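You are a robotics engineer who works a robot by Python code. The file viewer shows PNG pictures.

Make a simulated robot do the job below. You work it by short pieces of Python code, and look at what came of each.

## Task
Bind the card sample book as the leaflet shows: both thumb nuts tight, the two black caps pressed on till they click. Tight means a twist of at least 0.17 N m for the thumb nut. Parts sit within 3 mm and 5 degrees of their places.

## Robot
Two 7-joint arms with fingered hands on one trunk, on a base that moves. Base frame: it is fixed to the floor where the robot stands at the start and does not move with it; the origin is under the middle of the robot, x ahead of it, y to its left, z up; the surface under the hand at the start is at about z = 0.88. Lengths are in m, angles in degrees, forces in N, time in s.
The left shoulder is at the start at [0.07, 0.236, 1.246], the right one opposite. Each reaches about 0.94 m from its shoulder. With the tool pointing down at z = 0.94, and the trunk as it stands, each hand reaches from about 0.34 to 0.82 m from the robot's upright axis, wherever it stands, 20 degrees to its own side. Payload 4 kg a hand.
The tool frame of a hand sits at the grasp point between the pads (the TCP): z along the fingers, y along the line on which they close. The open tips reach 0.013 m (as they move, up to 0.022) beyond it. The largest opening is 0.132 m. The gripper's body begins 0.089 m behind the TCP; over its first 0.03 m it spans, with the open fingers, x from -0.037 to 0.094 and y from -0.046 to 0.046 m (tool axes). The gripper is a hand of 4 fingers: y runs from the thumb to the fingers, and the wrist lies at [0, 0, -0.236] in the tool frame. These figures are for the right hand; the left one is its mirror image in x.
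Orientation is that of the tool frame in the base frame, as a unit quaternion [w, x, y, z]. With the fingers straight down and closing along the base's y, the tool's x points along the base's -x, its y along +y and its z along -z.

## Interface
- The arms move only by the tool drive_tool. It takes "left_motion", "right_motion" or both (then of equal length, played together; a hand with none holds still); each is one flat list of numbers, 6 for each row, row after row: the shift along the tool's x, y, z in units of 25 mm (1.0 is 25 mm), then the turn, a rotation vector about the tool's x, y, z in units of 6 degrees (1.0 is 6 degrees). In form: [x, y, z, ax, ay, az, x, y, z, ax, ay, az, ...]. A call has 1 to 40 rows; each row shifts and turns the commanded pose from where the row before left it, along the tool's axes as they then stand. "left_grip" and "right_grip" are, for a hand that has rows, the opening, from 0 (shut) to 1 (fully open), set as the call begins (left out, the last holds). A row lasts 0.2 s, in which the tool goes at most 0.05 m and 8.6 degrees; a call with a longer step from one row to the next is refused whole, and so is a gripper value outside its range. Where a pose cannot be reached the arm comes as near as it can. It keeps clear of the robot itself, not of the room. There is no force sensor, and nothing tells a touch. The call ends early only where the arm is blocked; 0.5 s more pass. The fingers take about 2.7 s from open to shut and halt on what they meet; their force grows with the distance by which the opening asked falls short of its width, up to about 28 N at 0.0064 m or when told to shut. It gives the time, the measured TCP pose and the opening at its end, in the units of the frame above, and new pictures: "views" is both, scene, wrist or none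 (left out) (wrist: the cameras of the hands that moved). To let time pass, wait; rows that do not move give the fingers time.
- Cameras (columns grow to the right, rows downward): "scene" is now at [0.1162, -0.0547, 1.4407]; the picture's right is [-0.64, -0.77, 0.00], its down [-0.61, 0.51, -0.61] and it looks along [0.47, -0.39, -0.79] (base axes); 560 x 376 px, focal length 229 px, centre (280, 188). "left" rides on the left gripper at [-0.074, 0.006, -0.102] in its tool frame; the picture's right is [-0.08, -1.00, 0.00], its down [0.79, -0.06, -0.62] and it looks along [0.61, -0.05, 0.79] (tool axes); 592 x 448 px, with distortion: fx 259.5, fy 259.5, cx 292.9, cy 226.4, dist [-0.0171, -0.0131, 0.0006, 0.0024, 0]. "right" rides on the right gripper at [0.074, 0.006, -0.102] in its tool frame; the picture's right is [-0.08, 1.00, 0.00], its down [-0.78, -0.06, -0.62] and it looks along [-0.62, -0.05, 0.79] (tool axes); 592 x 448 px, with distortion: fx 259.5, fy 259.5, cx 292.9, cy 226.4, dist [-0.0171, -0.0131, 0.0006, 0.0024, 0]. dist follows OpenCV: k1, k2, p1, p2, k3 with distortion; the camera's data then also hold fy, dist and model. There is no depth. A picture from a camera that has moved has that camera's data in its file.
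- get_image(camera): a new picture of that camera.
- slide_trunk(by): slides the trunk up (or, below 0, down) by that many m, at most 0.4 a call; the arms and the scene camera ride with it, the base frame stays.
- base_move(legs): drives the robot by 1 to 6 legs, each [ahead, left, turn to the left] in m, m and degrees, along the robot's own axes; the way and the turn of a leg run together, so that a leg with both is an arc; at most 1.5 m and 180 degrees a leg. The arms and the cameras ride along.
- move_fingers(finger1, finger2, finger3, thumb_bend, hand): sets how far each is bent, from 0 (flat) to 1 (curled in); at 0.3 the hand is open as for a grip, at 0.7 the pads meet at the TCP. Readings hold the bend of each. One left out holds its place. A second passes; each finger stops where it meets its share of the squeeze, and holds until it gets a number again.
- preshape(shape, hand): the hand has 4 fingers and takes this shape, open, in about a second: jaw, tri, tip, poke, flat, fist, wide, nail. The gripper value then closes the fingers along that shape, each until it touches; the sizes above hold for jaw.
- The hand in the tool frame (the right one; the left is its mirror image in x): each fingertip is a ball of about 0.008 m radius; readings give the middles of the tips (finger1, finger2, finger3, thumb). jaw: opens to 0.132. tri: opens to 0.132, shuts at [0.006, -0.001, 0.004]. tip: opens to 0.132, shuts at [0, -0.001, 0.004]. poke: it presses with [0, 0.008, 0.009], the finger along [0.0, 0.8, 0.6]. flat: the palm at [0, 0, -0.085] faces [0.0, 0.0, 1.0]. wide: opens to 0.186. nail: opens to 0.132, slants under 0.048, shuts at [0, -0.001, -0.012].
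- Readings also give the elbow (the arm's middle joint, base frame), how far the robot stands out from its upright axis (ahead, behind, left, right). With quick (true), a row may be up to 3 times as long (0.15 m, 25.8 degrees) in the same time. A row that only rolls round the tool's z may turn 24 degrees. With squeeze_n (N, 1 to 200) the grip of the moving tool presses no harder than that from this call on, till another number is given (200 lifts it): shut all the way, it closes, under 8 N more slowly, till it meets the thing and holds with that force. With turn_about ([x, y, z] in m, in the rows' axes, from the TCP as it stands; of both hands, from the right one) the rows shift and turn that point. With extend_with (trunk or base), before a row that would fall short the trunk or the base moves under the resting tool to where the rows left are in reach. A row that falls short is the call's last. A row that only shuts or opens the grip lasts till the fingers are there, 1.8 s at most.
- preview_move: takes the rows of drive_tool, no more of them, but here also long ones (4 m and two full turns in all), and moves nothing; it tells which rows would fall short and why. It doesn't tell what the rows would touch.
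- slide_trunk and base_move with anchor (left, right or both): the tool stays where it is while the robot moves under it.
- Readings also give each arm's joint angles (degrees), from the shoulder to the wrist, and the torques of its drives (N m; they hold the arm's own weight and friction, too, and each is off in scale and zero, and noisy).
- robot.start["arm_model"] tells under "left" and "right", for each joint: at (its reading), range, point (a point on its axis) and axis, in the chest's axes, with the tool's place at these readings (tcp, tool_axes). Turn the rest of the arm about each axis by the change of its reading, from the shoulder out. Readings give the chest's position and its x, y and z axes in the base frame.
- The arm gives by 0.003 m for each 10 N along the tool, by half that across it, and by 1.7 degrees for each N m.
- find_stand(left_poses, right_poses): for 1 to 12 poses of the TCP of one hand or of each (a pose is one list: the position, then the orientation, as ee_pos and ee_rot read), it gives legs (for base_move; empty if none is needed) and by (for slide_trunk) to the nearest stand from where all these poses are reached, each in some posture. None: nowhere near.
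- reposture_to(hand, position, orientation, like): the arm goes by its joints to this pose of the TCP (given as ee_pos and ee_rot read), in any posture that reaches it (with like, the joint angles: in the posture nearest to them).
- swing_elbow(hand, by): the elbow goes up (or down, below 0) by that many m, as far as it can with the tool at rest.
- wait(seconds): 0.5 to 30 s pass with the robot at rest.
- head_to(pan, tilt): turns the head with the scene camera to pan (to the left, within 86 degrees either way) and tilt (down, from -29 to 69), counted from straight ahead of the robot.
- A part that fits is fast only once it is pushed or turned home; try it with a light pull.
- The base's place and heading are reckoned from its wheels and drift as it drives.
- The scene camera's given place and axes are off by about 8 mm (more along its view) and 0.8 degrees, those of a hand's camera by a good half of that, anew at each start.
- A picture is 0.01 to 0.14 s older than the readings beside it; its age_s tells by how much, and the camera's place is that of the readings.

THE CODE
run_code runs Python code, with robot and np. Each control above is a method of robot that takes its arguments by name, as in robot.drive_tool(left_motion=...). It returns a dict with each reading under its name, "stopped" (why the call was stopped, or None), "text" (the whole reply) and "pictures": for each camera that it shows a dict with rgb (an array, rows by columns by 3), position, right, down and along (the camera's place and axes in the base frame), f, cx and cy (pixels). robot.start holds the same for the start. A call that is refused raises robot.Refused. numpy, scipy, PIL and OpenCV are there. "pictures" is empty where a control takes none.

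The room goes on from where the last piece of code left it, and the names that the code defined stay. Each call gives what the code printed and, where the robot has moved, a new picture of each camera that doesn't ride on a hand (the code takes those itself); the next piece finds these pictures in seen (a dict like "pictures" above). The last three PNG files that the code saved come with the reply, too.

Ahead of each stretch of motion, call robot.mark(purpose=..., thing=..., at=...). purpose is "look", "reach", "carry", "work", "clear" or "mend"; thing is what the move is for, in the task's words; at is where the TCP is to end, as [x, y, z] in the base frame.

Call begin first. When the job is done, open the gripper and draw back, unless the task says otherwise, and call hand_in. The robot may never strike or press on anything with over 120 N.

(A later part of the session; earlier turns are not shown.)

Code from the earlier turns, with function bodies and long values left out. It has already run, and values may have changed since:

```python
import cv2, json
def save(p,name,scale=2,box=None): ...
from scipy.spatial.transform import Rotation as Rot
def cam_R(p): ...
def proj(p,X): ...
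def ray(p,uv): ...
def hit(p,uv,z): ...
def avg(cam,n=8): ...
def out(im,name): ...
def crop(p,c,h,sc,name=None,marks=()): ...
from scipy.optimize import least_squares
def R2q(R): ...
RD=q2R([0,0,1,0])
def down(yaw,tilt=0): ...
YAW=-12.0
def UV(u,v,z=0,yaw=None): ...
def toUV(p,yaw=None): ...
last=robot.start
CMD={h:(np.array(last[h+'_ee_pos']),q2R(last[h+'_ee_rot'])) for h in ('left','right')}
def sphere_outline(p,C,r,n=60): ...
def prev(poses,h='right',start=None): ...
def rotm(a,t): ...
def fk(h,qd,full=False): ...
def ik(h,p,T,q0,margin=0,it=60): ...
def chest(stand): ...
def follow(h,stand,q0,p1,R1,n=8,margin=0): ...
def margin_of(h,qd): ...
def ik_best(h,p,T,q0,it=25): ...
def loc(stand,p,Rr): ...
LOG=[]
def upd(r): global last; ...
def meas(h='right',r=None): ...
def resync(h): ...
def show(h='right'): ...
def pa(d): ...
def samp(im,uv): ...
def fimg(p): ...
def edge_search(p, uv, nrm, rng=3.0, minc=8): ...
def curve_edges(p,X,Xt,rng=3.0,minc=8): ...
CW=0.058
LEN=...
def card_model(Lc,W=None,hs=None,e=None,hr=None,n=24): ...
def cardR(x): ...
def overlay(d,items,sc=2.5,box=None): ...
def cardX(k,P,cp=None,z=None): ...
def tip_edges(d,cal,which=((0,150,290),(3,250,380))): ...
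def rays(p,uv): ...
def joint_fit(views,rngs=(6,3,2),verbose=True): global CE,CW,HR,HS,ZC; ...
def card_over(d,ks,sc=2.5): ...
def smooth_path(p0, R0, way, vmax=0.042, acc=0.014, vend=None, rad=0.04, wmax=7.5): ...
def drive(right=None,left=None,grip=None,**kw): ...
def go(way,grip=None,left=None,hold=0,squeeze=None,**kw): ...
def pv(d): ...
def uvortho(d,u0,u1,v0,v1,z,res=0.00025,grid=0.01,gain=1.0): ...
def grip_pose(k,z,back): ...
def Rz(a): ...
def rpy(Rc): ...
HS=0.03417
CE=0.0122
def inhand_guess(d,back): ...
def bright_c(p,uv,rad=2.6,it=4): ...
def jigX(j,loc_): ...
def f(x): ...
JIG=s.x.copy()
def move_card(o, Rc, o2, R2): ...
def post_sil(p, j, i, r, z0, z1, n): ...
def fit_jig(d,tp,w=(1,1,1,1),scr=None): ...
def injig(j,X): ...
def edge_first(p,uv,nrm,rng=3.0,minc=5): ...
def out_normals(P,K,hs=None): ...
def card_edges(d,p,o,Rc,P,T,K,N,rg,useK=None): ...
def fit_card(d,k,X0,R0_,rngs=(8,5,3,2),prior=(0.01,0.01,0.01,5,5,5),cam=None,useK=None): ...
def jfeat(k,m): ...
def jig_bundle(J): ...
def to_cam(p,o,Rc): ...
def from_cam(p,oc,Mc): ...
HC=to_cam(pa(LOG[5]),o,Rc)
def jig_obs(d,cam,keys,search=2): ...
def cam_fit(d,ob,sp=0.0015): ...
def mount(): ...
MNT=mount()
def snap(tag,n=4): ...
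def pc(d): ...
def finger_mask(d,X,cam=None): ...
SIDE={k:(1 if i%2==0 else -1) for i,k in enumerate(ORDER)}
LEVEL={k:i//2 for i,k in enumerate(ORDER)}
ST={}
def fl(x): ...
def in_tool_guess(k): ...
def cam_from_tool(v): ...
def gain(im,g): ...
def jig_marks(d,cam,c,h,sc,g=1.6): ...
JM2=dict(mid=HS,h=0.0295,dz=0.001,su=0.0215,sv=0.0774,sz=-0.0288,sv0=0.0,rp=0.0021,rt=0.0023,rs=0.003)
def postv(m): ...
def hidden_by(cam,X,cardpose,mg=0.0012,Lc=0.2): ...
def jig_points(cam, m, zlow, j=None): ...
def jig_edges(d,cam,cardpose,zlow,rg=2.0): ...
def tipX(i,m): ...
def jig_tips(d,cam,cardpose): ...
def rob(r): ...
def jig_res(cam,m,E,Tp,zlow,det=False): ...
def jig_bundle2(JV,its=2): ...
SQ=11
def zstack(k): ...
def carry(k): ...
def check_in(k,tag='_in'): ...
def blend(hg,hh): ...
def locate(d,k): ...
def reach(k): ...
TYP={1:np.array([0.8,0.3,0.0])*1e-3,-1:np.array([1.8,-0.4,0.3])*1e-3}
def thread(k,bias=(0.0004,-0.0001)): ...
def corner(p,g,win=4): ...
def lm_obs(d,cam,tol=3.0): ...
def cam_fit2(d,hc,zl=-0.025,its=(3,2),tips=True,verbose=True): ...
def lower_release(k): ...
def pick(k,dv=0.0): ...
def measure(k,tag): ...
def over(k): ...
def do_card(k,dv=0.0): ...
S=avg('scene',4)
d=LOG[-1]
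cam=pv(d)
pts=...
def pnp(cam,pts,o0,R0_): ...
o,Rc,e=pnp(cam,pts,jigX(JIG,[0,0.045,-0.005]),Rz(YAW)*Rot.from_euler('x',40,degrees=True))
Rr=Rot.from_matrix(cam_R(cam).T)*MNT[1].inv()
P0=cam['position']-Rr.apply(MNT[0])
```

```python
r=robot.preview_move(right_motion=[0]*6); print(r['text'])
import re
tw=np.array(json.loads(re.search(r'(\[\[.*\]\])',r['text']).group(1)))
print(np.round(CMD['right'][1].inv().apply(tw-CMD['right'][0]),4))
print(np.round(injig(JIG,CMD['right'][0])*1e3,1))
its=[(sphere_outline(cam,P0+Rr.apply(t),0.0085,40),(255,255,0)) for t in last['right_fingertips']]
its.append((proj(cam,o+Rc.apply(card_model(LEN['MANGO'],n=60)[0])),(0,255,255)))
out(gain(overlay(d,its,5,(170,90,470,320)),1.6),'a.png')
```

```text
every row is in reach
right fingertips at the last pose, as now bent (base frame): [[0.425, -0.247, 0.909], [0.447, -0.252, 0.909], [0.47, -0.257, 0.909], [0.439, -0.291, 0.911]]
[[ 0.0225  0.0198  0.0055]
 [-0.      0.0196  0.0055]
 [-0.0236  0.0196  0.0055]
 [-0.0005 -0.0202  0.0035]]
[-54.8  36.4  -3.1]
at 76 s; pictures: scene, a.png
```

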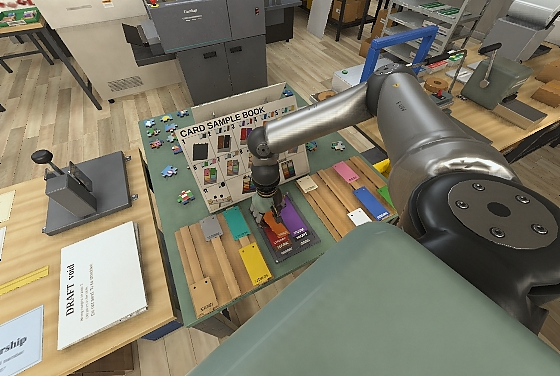

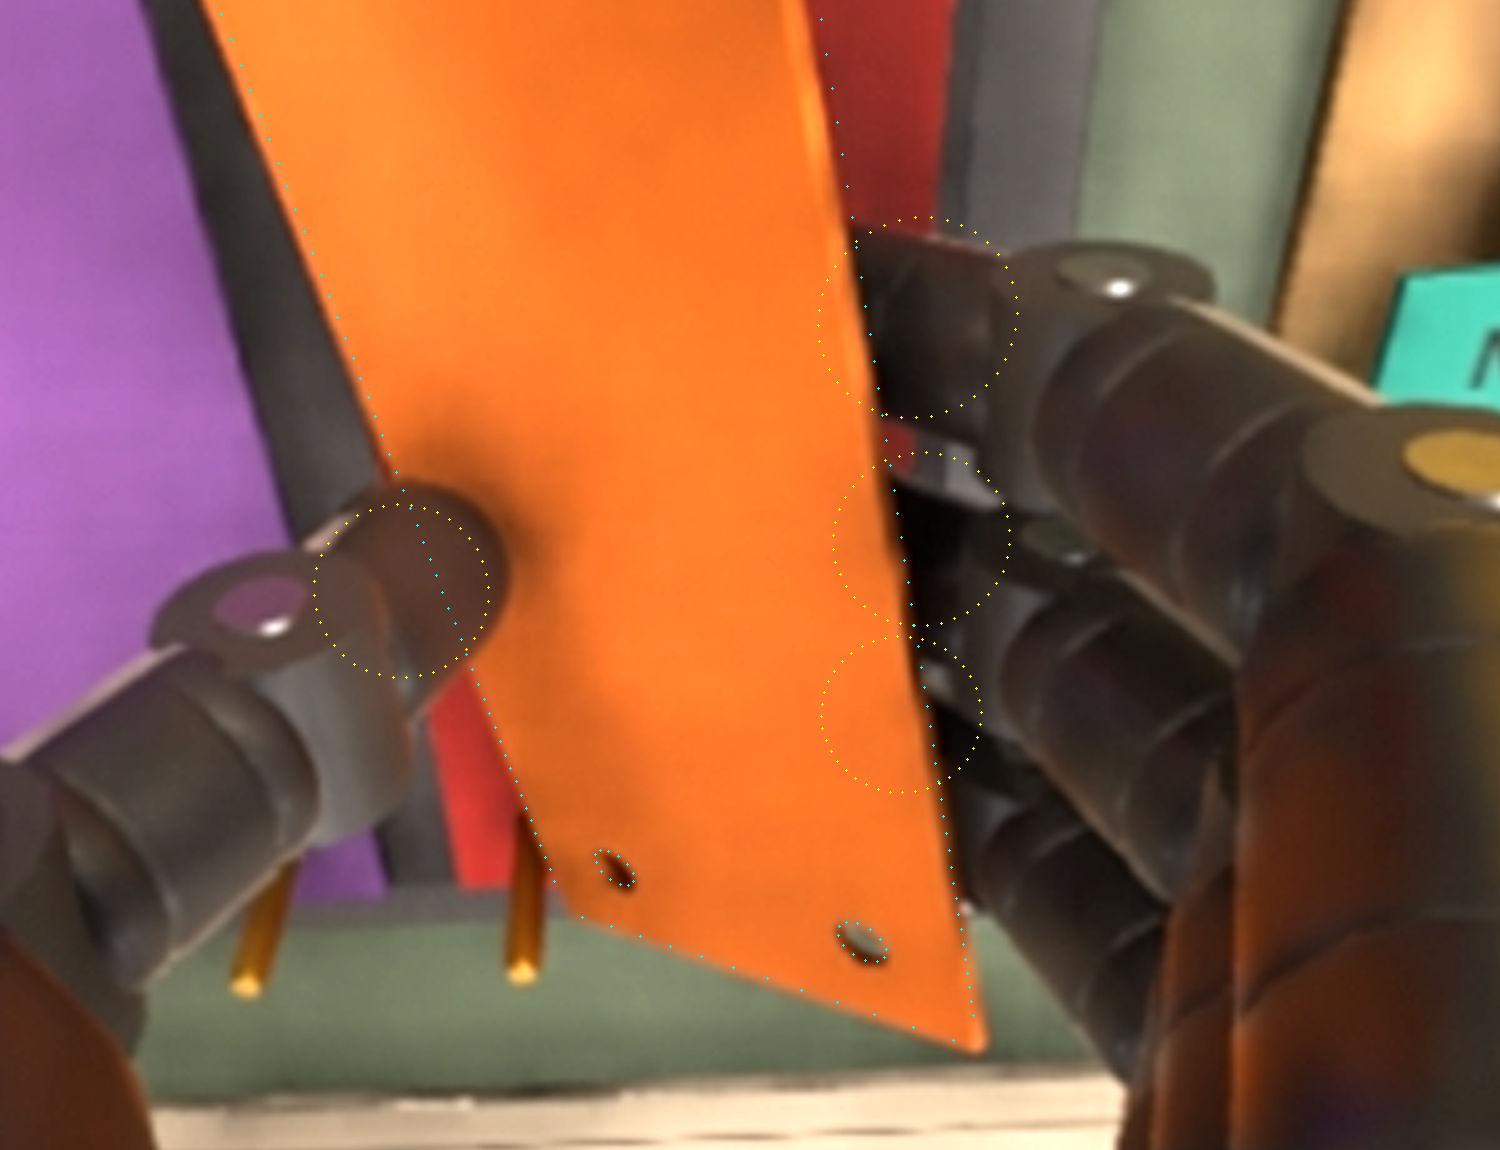

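```python
robot.mark(purpose='mend',thing='MANGO card',at=fl(CMD['right'][0]+UV(-0.010,0,0.012)))
P,Rr=CMD['right']
drive([(P+UV(-0.002*i,0,0.0024*i),Rr) for i in range(1,6)]+[(P+UV(-0.010,0,0.012),Rr)]*2); show(); print(last['right_fingertips'])
d=snap('mango_up',3); save(d['p'],'a.png',2.5)
S=avg('scene',4); save(S,'b.png',7,(215,170,345,270))
```

```text
t 77.5 right uvz [ 0.479  -0.1733  0.9272] err mm [-0.5 -0.1  0.7] deg [-0.23 -0.02  0.32] w 0.0048 j [82.1, 52.9, -108.8, 111.9, -68.3, -13.8, 69.2]
[[0.0232, 0.0008, 0.0043], [-0.0001, 0.0028, 0.0043], [-0.0223, 0.0037, 0.0045], [0.0006, -0.0151, 0.0028]]
at 78 s; pictures: scene, a.png, b.png
```

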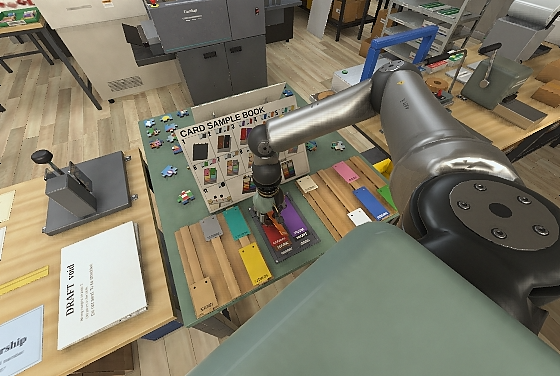

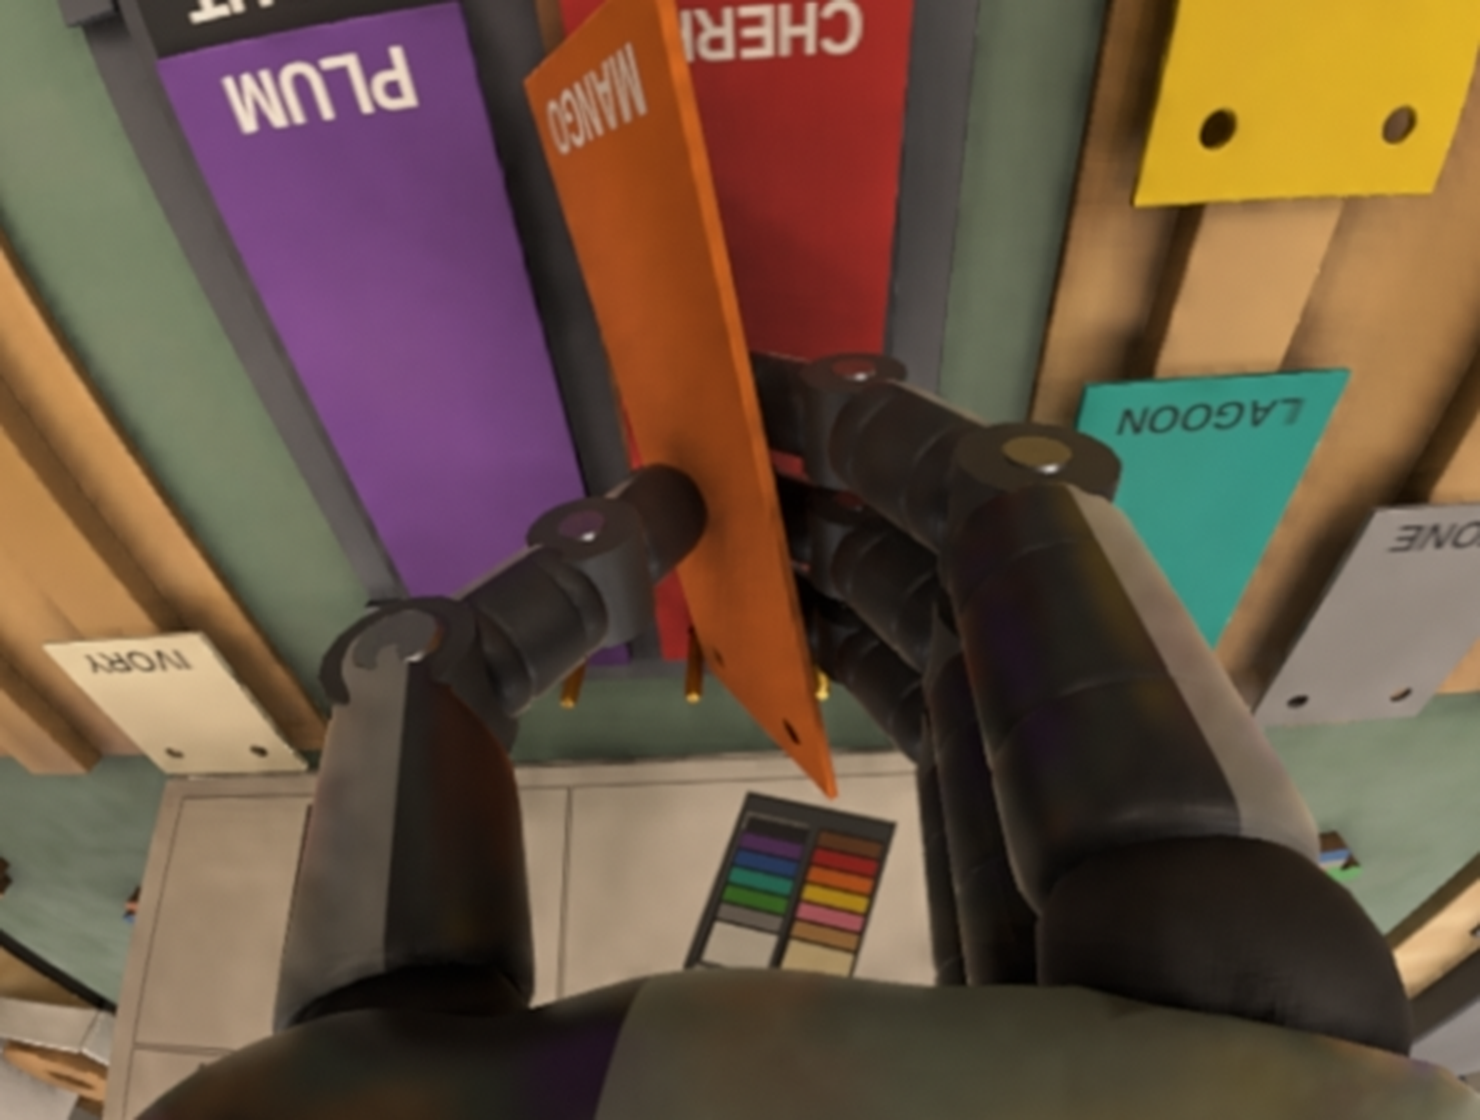

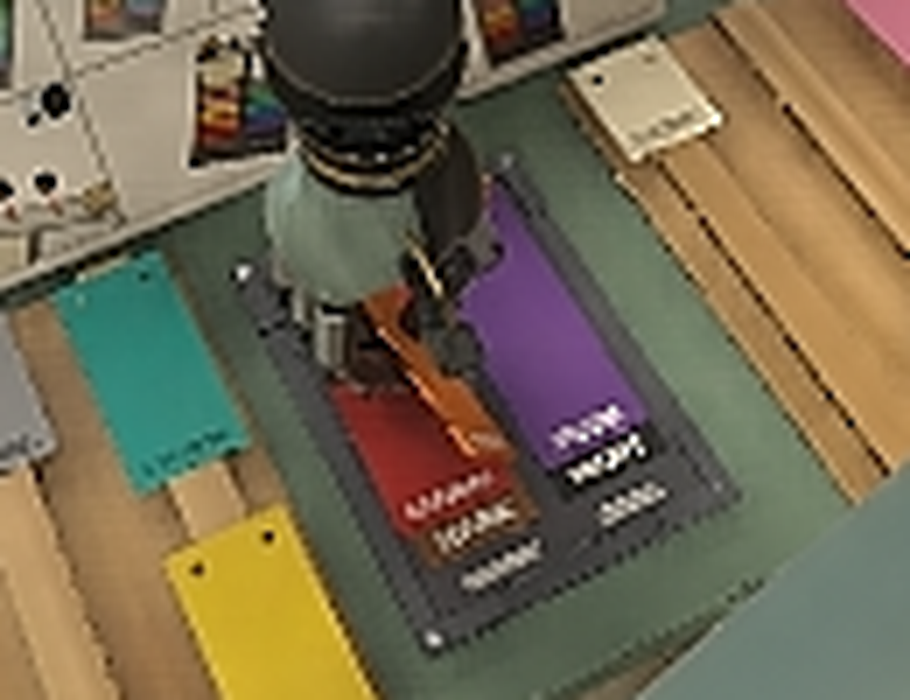

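```python
P,Rr=CMD['right']; tgt=UV(0.41,-0.008,0.952)
robot.mark(purpose='mend',thing='MANGO card',at=fl(tgt))
a=[(P+UV(-0.001*i,0,0.003*i),Rr) for i in range(1,4)]
b=smooth_path(a[-1][0],Rr,[(P+UV(-0.03,0,0.032),Rr),(tgt+[0,0,0.006],down(-11.6)),(tgt,down(-11.6))],acc=0.008,vmax=0.03,vend=0.004,rad=0.025)
drive(a+b); show(); print(last['right_fingertips'])
d=snap('mango_rail',4); save(d['p'],'a.png',2.5)
S=avg('scene',4); save(S,'b.png',7,(170,185,300,285))
```

```text
t 80.7 right uvz [ 0.4096 -0.0077  0.9513] err mm [-0.4  0.3 -0.7] deg [0.   0.   0.01] w 0.0015 j [88.0, 25.2, -111.7, 116.2, -70.3, -11.6, 101.0]
[[0.0226, -0.0005, 0.004], [0.0008, 0.0003, 0.0039], [-0.0223, 0.0029, 0.0043], [-0.0001, -0.0135, 0.0035]]
at 81 s; pictures: scene, a.png, b.png
```

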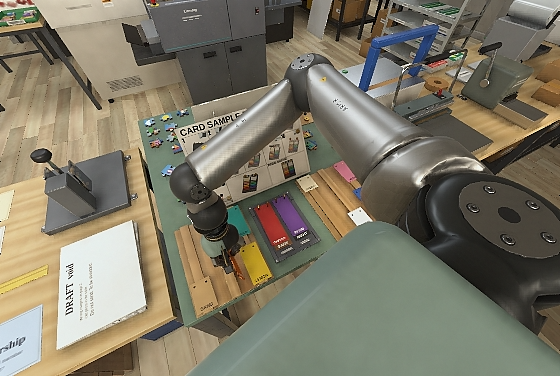

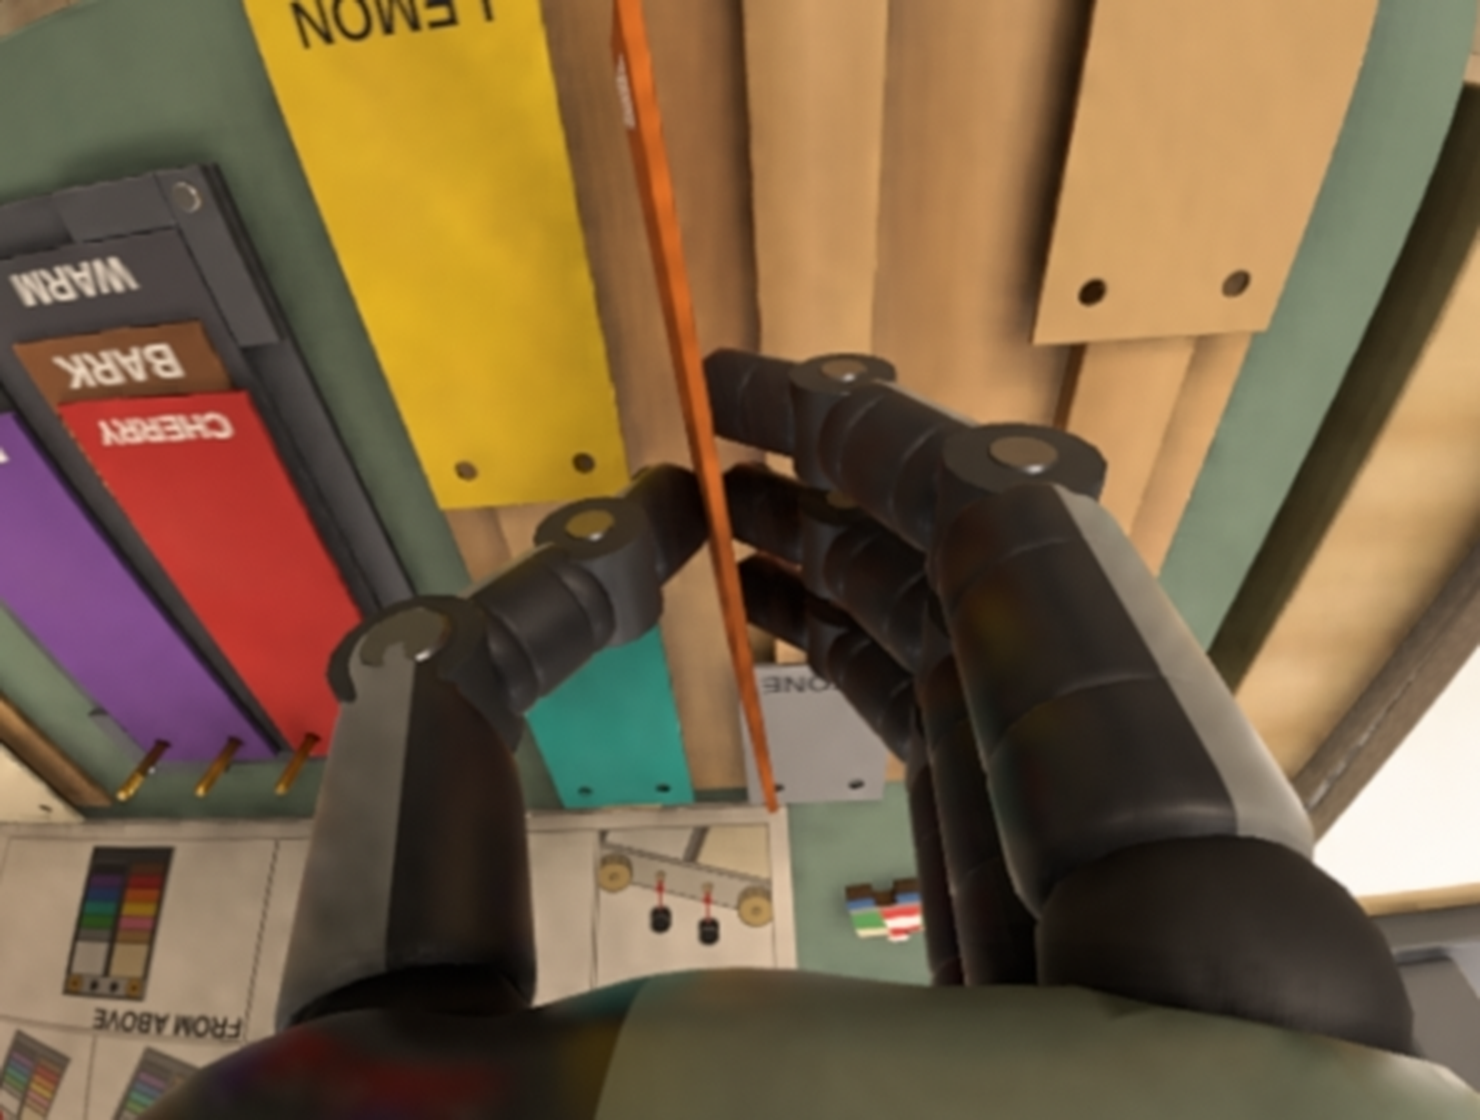

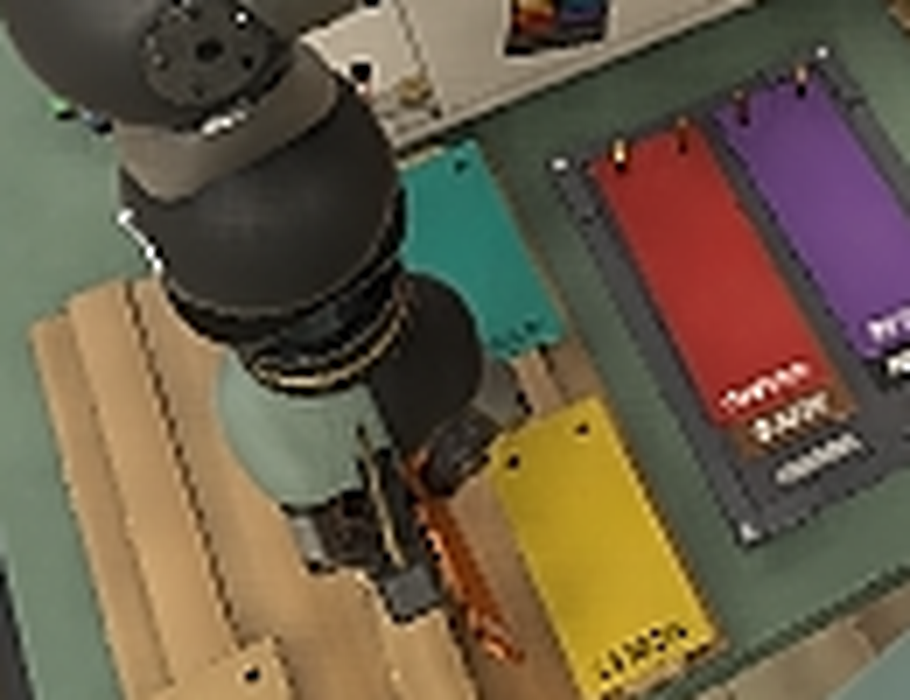

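```python
du=[x for x in LOG if x['tag']=='mango_up'][0]; dr=LOG[-1]; Lm=LEN['MANGO']
FRc,FLc,BRc,BLc=[np.array(a) for a in ([CE,-CW/2,0],[CE,CW/2,0],[CE-Lm,-CW/2,0],[CE-Lm,CW/2,0])]
pts={'FL':(FLc,np.array([831,797])/2.5-0.3),'BR':(BRc,np.array([526,79])/2.5-0.3),'hR':(np.array([0,-HS/2,0]),np.array([717,657])/2.5-0.3),'hL':(np.array([0,HS/2,0]),np.array([792,732])/2.5-0.3)}
cam=pc(du); P0,R0_=du['cmd']
o,Rc,e=pnp(cam,pts,P0+UV(0.05,0,0),Rz(YAW)*Rot.from_euler('x',65,degrees=True)); print(e)
def rep(o,Rc,d):
    P0,R0_=d['cmd']; print('euler',np.round((Rz(YAW).inv()*Rc).as_euler('ZYX',degrees=True),1))
    for nm,P in [('FR',FRc),('FL',FLc),('BR',BRc),('BL',BLc)]: print(nm,np.round(toUV(o+Rc.apply(P))*1e3,1),'rel',np.round(toUV(o+Rc.apply(P)-P0)*1e3,1))
    for t in d['st']['right_fingertips']: print('  tip in card',np.round(Rc.inv().apply(P0+R0_.apply(t)-o)*1e3,1))
rep(o,Rc,du)
out(np.hstack([crop(dr['p'],(255,40),40,9),crop(dr['p'],(298,290),40,9)]),'a.png')
dr['dv']=np.zeros(6)
p=pc(dr)
for nm,uv,z in [('railL',(746,10),0.893),('railL',(760,330),0.893),('railR',(886,10),0.893),('railR',(871,340),0.893),('lemon',(545,10),0.8945),('lemon',(625,470),0.8945),('sand',(1034,345),0.8945),('stone',(790,665),0.8945)]:
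    print(nm,np.round(toUV(hit(p,np.array(uv)/2.5-0.3,z))*1e3,1))
```

```text
[ 0.3  0.7  0.   0.2 -0.4 -0.7  0.  -0.3]
euler [ 6.3 -2.  56.5]
FR [ 548.  -190.2  900.1] rel [ 68.5 -17.  -26.3]
FL [ 542.8 -158.3  948.9] rel [63.3 14.9 22.5]
BR [ 408.2 -205.7  895.3] rel [-71.3 -32.6 -31.2]
BL [ 402.9 -173.8  944.1] rel [-76.6  -0.7  17.6]
  tip in card [-76.2   7.1  -9.5]
  tip in card [-52.8   6.   -9.4]
  tip in card [-30.7   4.3  -8.5]
  tip in card [-55.5  -2.4   6.3]
railL [331.   -2.9 893. ]
railL [393.9  -3.  893. ]
railR [332.9  24.4 893. ]
railR [398.3  24.9 893. ]
lemon [327.9 -42.  894.5]
lemon [430.4 -43.5 894.5]
sand [401.7  65.7 894.5]
stone [513.6   2.3 894.5]
at 81 s; pictures: a.png
```

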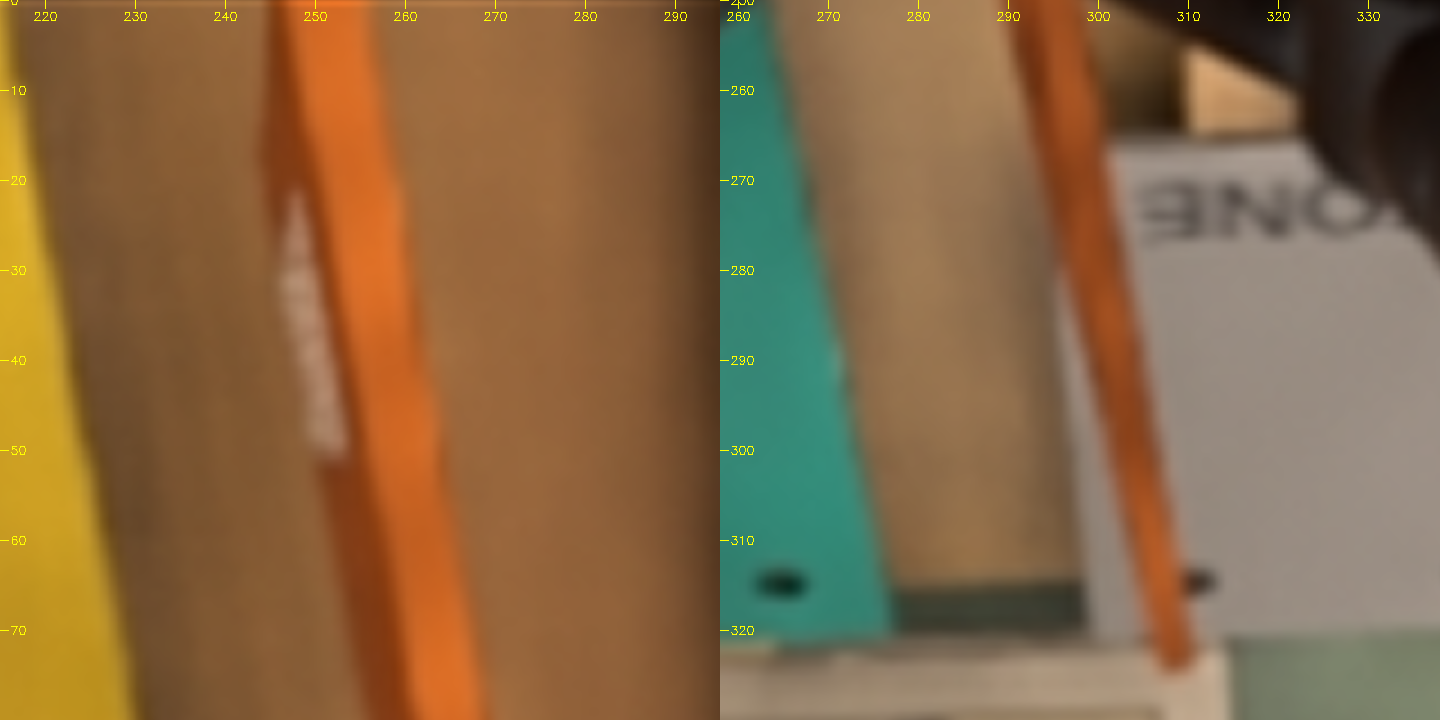

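```python
cam=pc(dr); P0,R0_=dr['cmd']; tips=[P0+R0_.apply(t) for t in dr['st']['right_fingertips']]
def line_d(cam,A,B,uv):
    n=np.cross(A-cam['position'],B-cam['position']); n/=np.linalg.norm(n); return ray(cam,np.array(uv,float))@n*260
def f(x):
    o=P0+x[:3]; Rc=Rz(YAW)*Rot.from_euler('ZYX',x[3:],degrees=True); W=lambda P:o+Rc.apply(P)
    r=[*(proj(cam,W(FLc))-[306.8,324.3])/0.5,*(proj(cam,W(BRc))-[243.7,17])/np.array([0.5,2])]
    r+=[line_d(cam,W(FLc),W(BLc),uv)/0.5 for uv in [(246,0),(260.3,80)]]+[line_d(cam,W(FRc),W(BRc),(255.7,80))/0.5]
    tc=[Rc.inv().apply(t-o) for t in tips]
    r+=[(tc[3][0]+0.0555)/0.002,(tc[3][1]-0.001)/0.003,(tc[3][2]-0.0068)/0.001,(tc[1][2]+0.0085)/0.001]
    return np.array(r)
s=least_squares(f,np.r_[UV(0.055,0,0),4,-2,82],x_scale=[1e-3]*3+[1]*3); print(np.round(s.fun,1))
oM=P0+s.x[:3]; RM=Rz(YAW)*Rot.from_euler('ZYX',s.x[3:],degrees=True); rep(oM,RM,dr)
def zstack(k): return -0.0295+0.002*(LEVEL[k]+1)
```

```text
[ 0.1 -0.1 -0.1  0.3  0.4 -0.5 -0.3  0.4 -0.5 -1.6  0. ]
euler [ 3.6  1.9 80. ]
FR [476.  -17.3 917. ] rel [ 66.   -9.3 -35. ]
FL [477.2  -7.  974.6] rel [67.2  1.  22.6]
BR [335.5 -26.  921.6] rel [-74.5 -18.  -30.4]
BL [336.8 -15.7 979.2] rel [-73.2  -7.7  27.2]
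  tip in card [-76.6   0.9  -9. ]
  tip in card [-54.8   1.6  -8.5]
  tip in card [-31.6   2.2  -9.7]
  tip in card [-54.7  -0.4   5.2]
at 81 s; pictures: none, as the robot has not moved
```

```python
mid=oM+RM.apply(0.5*(FRc+BRc))
Rt=Rz(YAW)*Rot.from_euler('ZYX',[0.3,0.7,78],degrees=True)
tg=move_card(mid,RM,UV(0.408,-0.0148,0.8818),Rt); print(np.round(toUV(tg[0]),4),rpy(tg[1]*RD.inv()))
robot.mark(purpose='mend',thing='MANGO card',at=fl(tg[0]))
go([(tg[0]+[0,0,0.014],tg[1]),tg],acc=0.006,vend=0.002,rad=0.006)
d=snap('mango_stand',4); save(d['p'],'a.png',2.5); print(last['right_fingertips'])
S=avg('scene',4); save(S,'b.png',7,(170,185,300,285))
```

```text
[ 0.4123 -0.0003  0.9141] [-1.96 -1.24 -2.81]
t 82.2 right uvz [0.4136 0.0013 0.916 ] err mm [1.2 1.6 1.9] deg [-0.1  -0.01  0.11] w 0.0017 j [84.1, 20.9, -113.4, 110.2, -70.0, -14.9, 103.0]
[[0.0226, -0.0005, 0.004], [0.0005, 0.0016, 0.0037], [-0.0236, 0.0027, 0.0059], [-0.0001, -0.0135, 0.0035]]
at 82 s; pictures: scene, a.png, b.png
```

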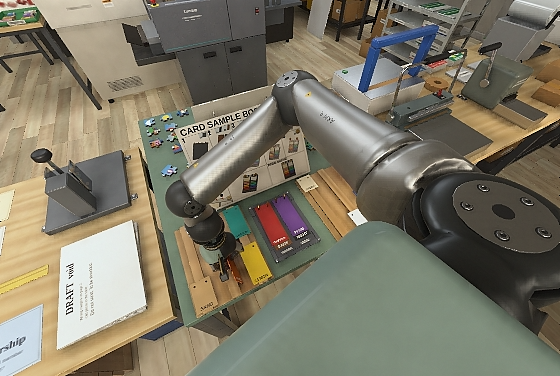

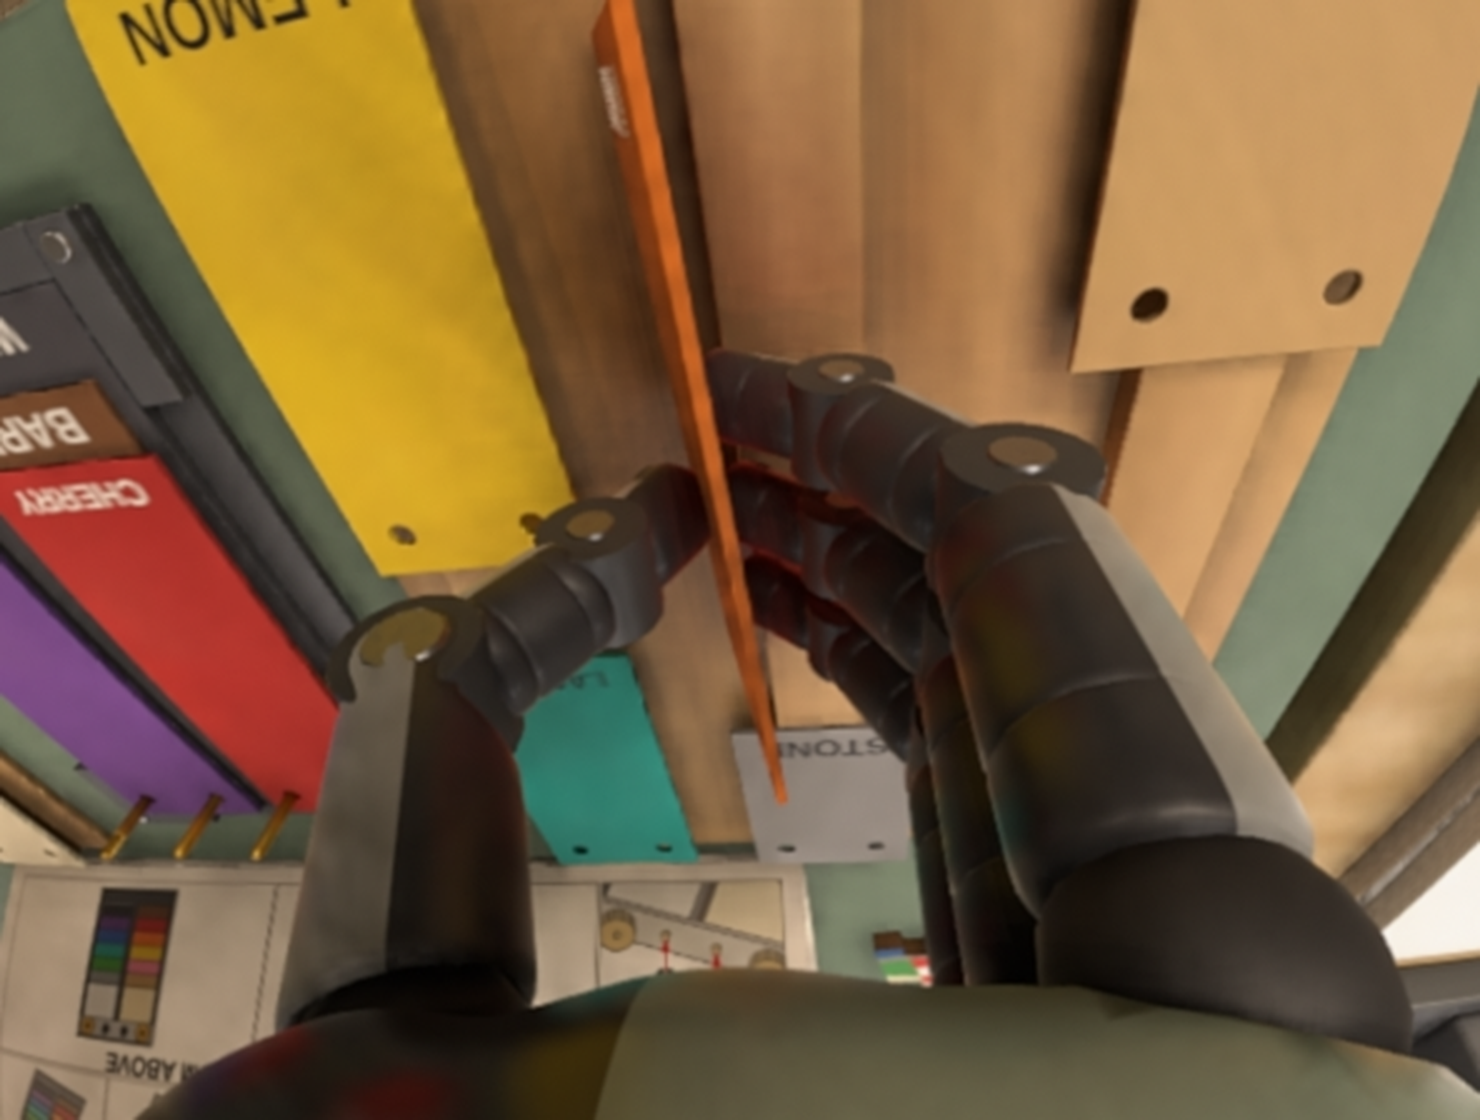

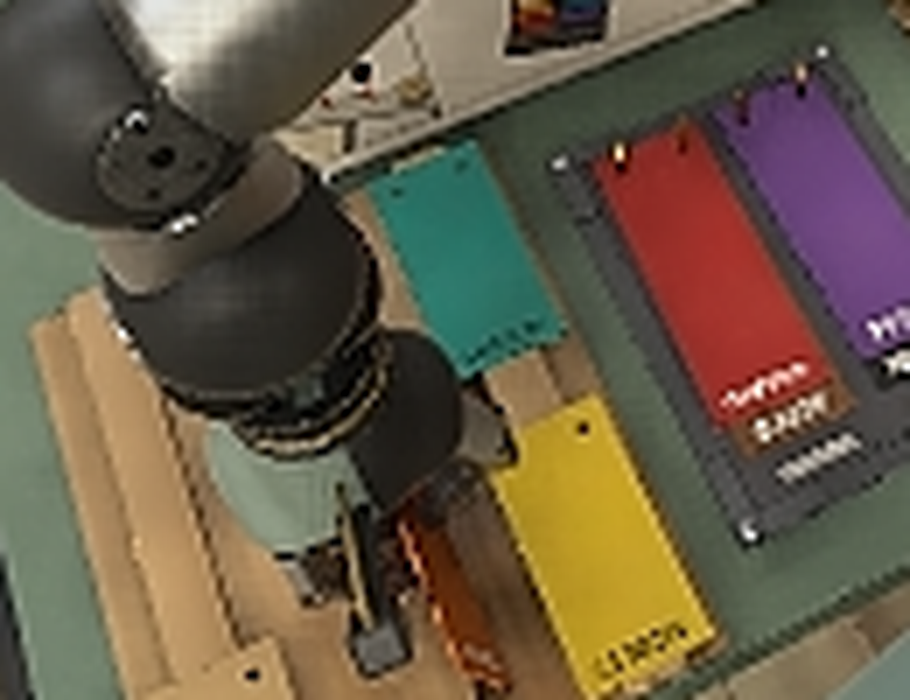

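```python
d=LOG[-1]; p=pa(d)
for nm,uv,z in [('BR',(594,31),0.882),('low',(636,262),0.882),('low',(672,420),0.882),('rail',(675,5),0.893),('rail',(719,340),0.893),('rail',(776,715),0.893),('railR',(860,5),0.893),('railR',(863,340),0.893),('lemon',(412,5),0.895),('lemon',(574,495),0.895)]:
    print(nm,np.round(toUV(hit(p,np.array(uv)/2.5-0.3,z))*1e3,1))
r_=ray(p,np.array([781,802])/2.5-0.3); print('FL if 57 mm up',np.round(toUV(hit(p,np.array([781,802])/2.5-0.3,0.882+0.057))*1e3,1))
```

```text
BR [336.4 -16.4 882. ]
low [373.5 -17.2 882. ]
low [408.6 -16.3 882. ]
rail [335.5  -1.1 893. ]
rail [387.3  -1.5 893. ]
rail [505.4  -0.1 893. ]
railR [339.   26.4 893. ]
railR [390.4  26.6 893. ]
lemon [329.5 -40.7 895. ]
lemon [418.7 -39.9 895. ]
FL if 57 mm up [478.2   2.9 939. ]
at 82 s; pictures: none, as the robot has not moved
```

```python
P,Rr=CMD['right']; P=P+[0,0,0.0012]
drive([(P,Rr)]*3,grip=0.012/0.132); show(); print(last['right_fingertips'])
d=snap('mango_open',2); im1=cv2.resize(d['p']['rgb'],None,fx=1.5,fy=1.5)
go([(P+UV(0,0.028,0.040),down(-11.6))],acc=0.005,vmax=0.012,vend=0.004,hold=2)
d=snap('mango_laid',4); out(np.hstack([im1,cv2.resize(d['p']['rgb'],None,fx=1.5,fy=1.5)]),'a.png')
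S=avg('scene',4); save(S,'b.png',7,(170,185,300,285))
```

```text
t 84.0 right uvz [ 0.4127 -0.0005  0.9151] err mm [ 0.4 -0.2 -0.2] deg [-0.1  -0.01  0.11] w 0.0126 j [84.0, 21.1, -113.6, 110.4, -69.8, -15.1, 103.0]
[[0.0234, 0.0129, 0.005], [-0.0004, 0.0147, 0.0046], [-0.0225, 0.0145, 0.0045], [-0.0001, -0.0161, 0.0041]]
t 85.7 right uvz [0.412  0.0275 0.9556] err mm [-0.3 -0.3  0.3] deg [-0.1  -0.13  0.12] w 0.0127 j [87.4, 19.7, -110.2, 111.5, -71.2, -10.0, 102.0]
at 86 s; pictures: scene, a.png, b.png
```

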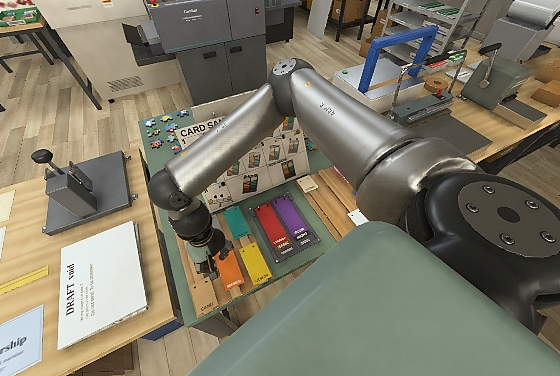

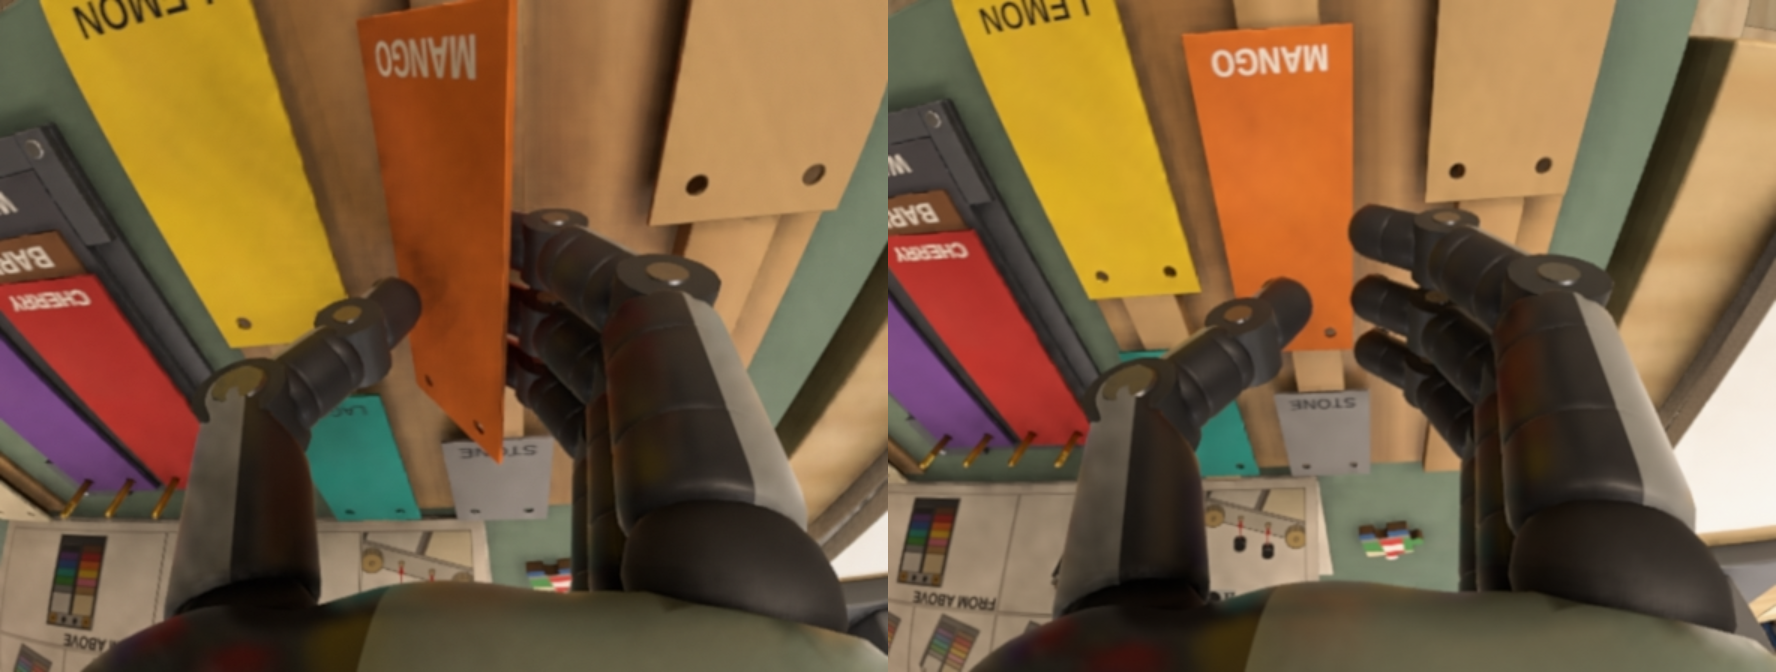

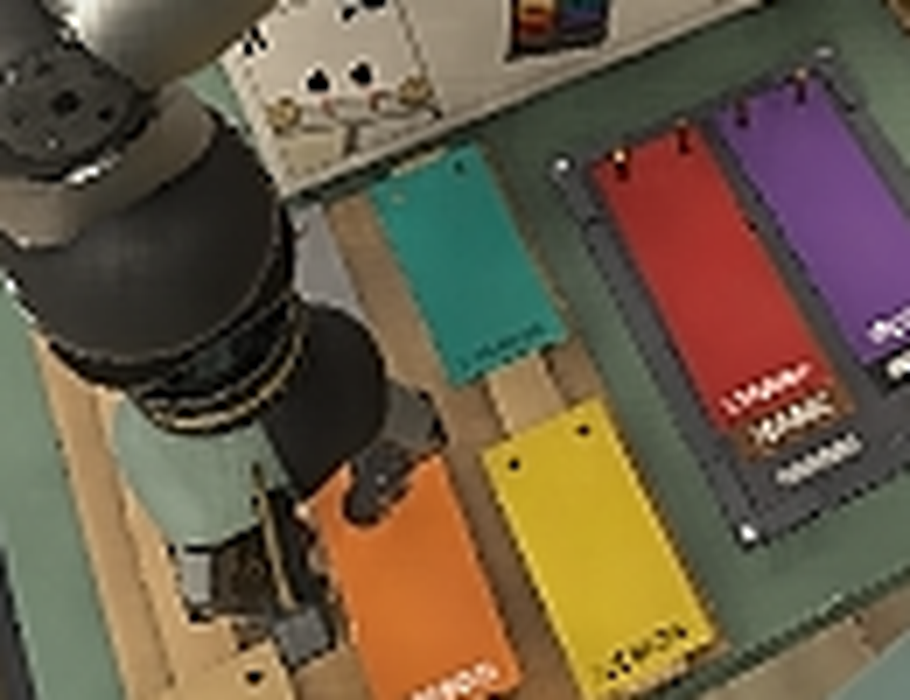

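```python
byt={d['tag']:d for d in LOG}
for t in ('MANGO_hov','MANGO_over'):
    d=byt[t]
    for useK in (None,(0,1,2),(0,1,2,4,5),(0,1,3),(2,4,5)):
        o,Rc,inf=fit_card(d,'MANGO',*from_cam(pv(d),*ST['MANGO']['hb']),rngs=(2.5,2),cam=pv(d),useK=useK,prior=(0.003,0.003,0.003,3,3,2)); print(t,useK,np.round(injig(JIG,o)*1e3,1),rpy(Rc),inf['res'],inf['bias'])
for t,k in (('CHERRY_hov','CHERRY'),('PLUM_over','PLUM')):
    d=byt[t]
    for useK in (None,(0,1,2)):
        o,Rc,inf=fit_card(d,k,*from_cam(pv(d),*ST[k]['hb']),rngs=(2.5,2),cam=pv(d),useK=useK,prior=(0.003,0.003,0.003,3,3,2)); print(t,useK,np.round(injig(JIG,o)*1e3,1),rpy(Rc),inf['res'],inf['bias'])
# hole centres in the card's own frame
def hole_fit(d,k,o,Rc,cam):
    P,T,K=card_model(LEN[k],n=60); N=out_normals(P,K); idx,e,n=card_edges(d,cam,o,Rc,P,T,K,N,2.0,(4,5)); res=[]
    rr=rays(cam,e); a=Rc.inv().apply(cam['position']-o); b=Rc.inv().apply(rr); c=a+b*(-a[2]/b[:,2])[:,None]
    for kk in (4,5):
        q_=c[K[idx]==kk][:,:2]; s=least_squares(lambda x:np.hypot(*(q_-x[:2]).T)-x[2],[0,(1 if kk==4 else -1)*HS/2,0.0028],loss='soft_l1',f_scale=1e-4); res.append(np.round(s.x*1e3,2))
    return res
for t,k in (('MANGO_over','MANGO'),('PLUM_over','PLUM'),('bark_over','BARK')):
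    d=byt[t]; hb=ST[k]['hb'] if k in ST else HC
    o,Rc,inf=fit_card(d,k,*from_cam(pv(d),*hb),rngs=(2.5,2),cam=pv(d),useK=(0,1,2),prior=(0.003,0.003,0.003,3,3,2)); print(t,hole_fit(d,k,o,Rc,pv(d)))
```

```text
MANGO_hov None [-28.2  34.8   8.3] [-0.78  0.04  0.91] 0.14 [0.18, 0.04, -0.12, -0.1, 0.14, 0.25]
MANGO_hov (0, 1, 2) [-27.3  34.8   7.7] [-0.95  0.36  0.88] 0.07 [-0.0, -0.01, 0.0, None, None, None]
MANGO_hov (0, 1, 2, 4, 5) [-27.4  34.8   7.8] [-0.92  0.32  0.88] 0.09 [0.01, -0.0, -0.03, None, 0.24, 0.37]
MANGO_hov (0, 1, 3) [-28.2  34.8   7.7] [-0.88  0.37  0.88] 0.08 [-0.0, -0.0, None, -0.01, None, None]
MANGO_hov (2, 4, 5) [-29.4  34.8   9.4] [-1.3   0.38  0.44] 0.11 [None, None, 0.03, None, 0.1, 0.32]
MANGO_over None [-0.4 32.5  6.2] [-1.03  0.01  0.24] 0.1 [0.1, 0.05, -0.04, -0.06, 0.22, 0.27]
MANGO_over (0, 1, 2) [ 0.2 32.4  5.8] [-1.1   0.21  0.22] 0.05 [0.0, 0.0, -0.01, None, None, None]
MANGO_over (0, 1, 2, 4, 5) [ 0.1 32.4  5.8] [-1.07  0.19  0.22] 0.06 [0.01, 0.0, 0.0, None, 0.25, 0.25]
MANGO_over (0, 1, 3) [-0.4 32.4  5.8] [-0.78  0.21  0.22] 0.06 [-0.0, 0.0, None, -0.01, None, None]
MANGO_over (2, 4, 5) [-1.5 32.4  7.2] [-1.31  0.52 -0.02] 0.1 [None, None, 0.03, None, 0.13, 0.22]
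CHERRY_hov None [-29.2  34.3   8.9] [-0.83 -0.04  1.45] 0.07 [0.01, -0.0, 0.2, None, 0.25, 0.19]
CHERRY_hov (0, 1, 2) [-29.5  34.3   9. ] [-0.57 -0.06  1.45] 0.06 [0.01, 0.01, -0.0, None, None, None]
PLUM_over None [ -0.5 -33.5   7.1] [-0.19  0.57  0.74] 0.11 [-0.01, -0.0, -0.05, None, 0.25, 0.39]
PLUM_over (0, 1, 2) [ -0.4 -33.5   7.1] [-0.21  0.59  0.74] 0.08 [0.01, 0.0, -0.02, None, None, None]
MANGO_over [array([ 0.09, 17.15,  3.09]), array([  0.04, -17.27,   3.12])]
PLUM_over [array([-0.03, 17.12,  3.12]), array([  0.08, -17.17,   3.28])]
bark_over [array([ 0.08, 17.21,  3.2 ]), array([  0.2 , -17.28,   3.35])]
at 86 s; pictures: none, as the robot has not moved
```

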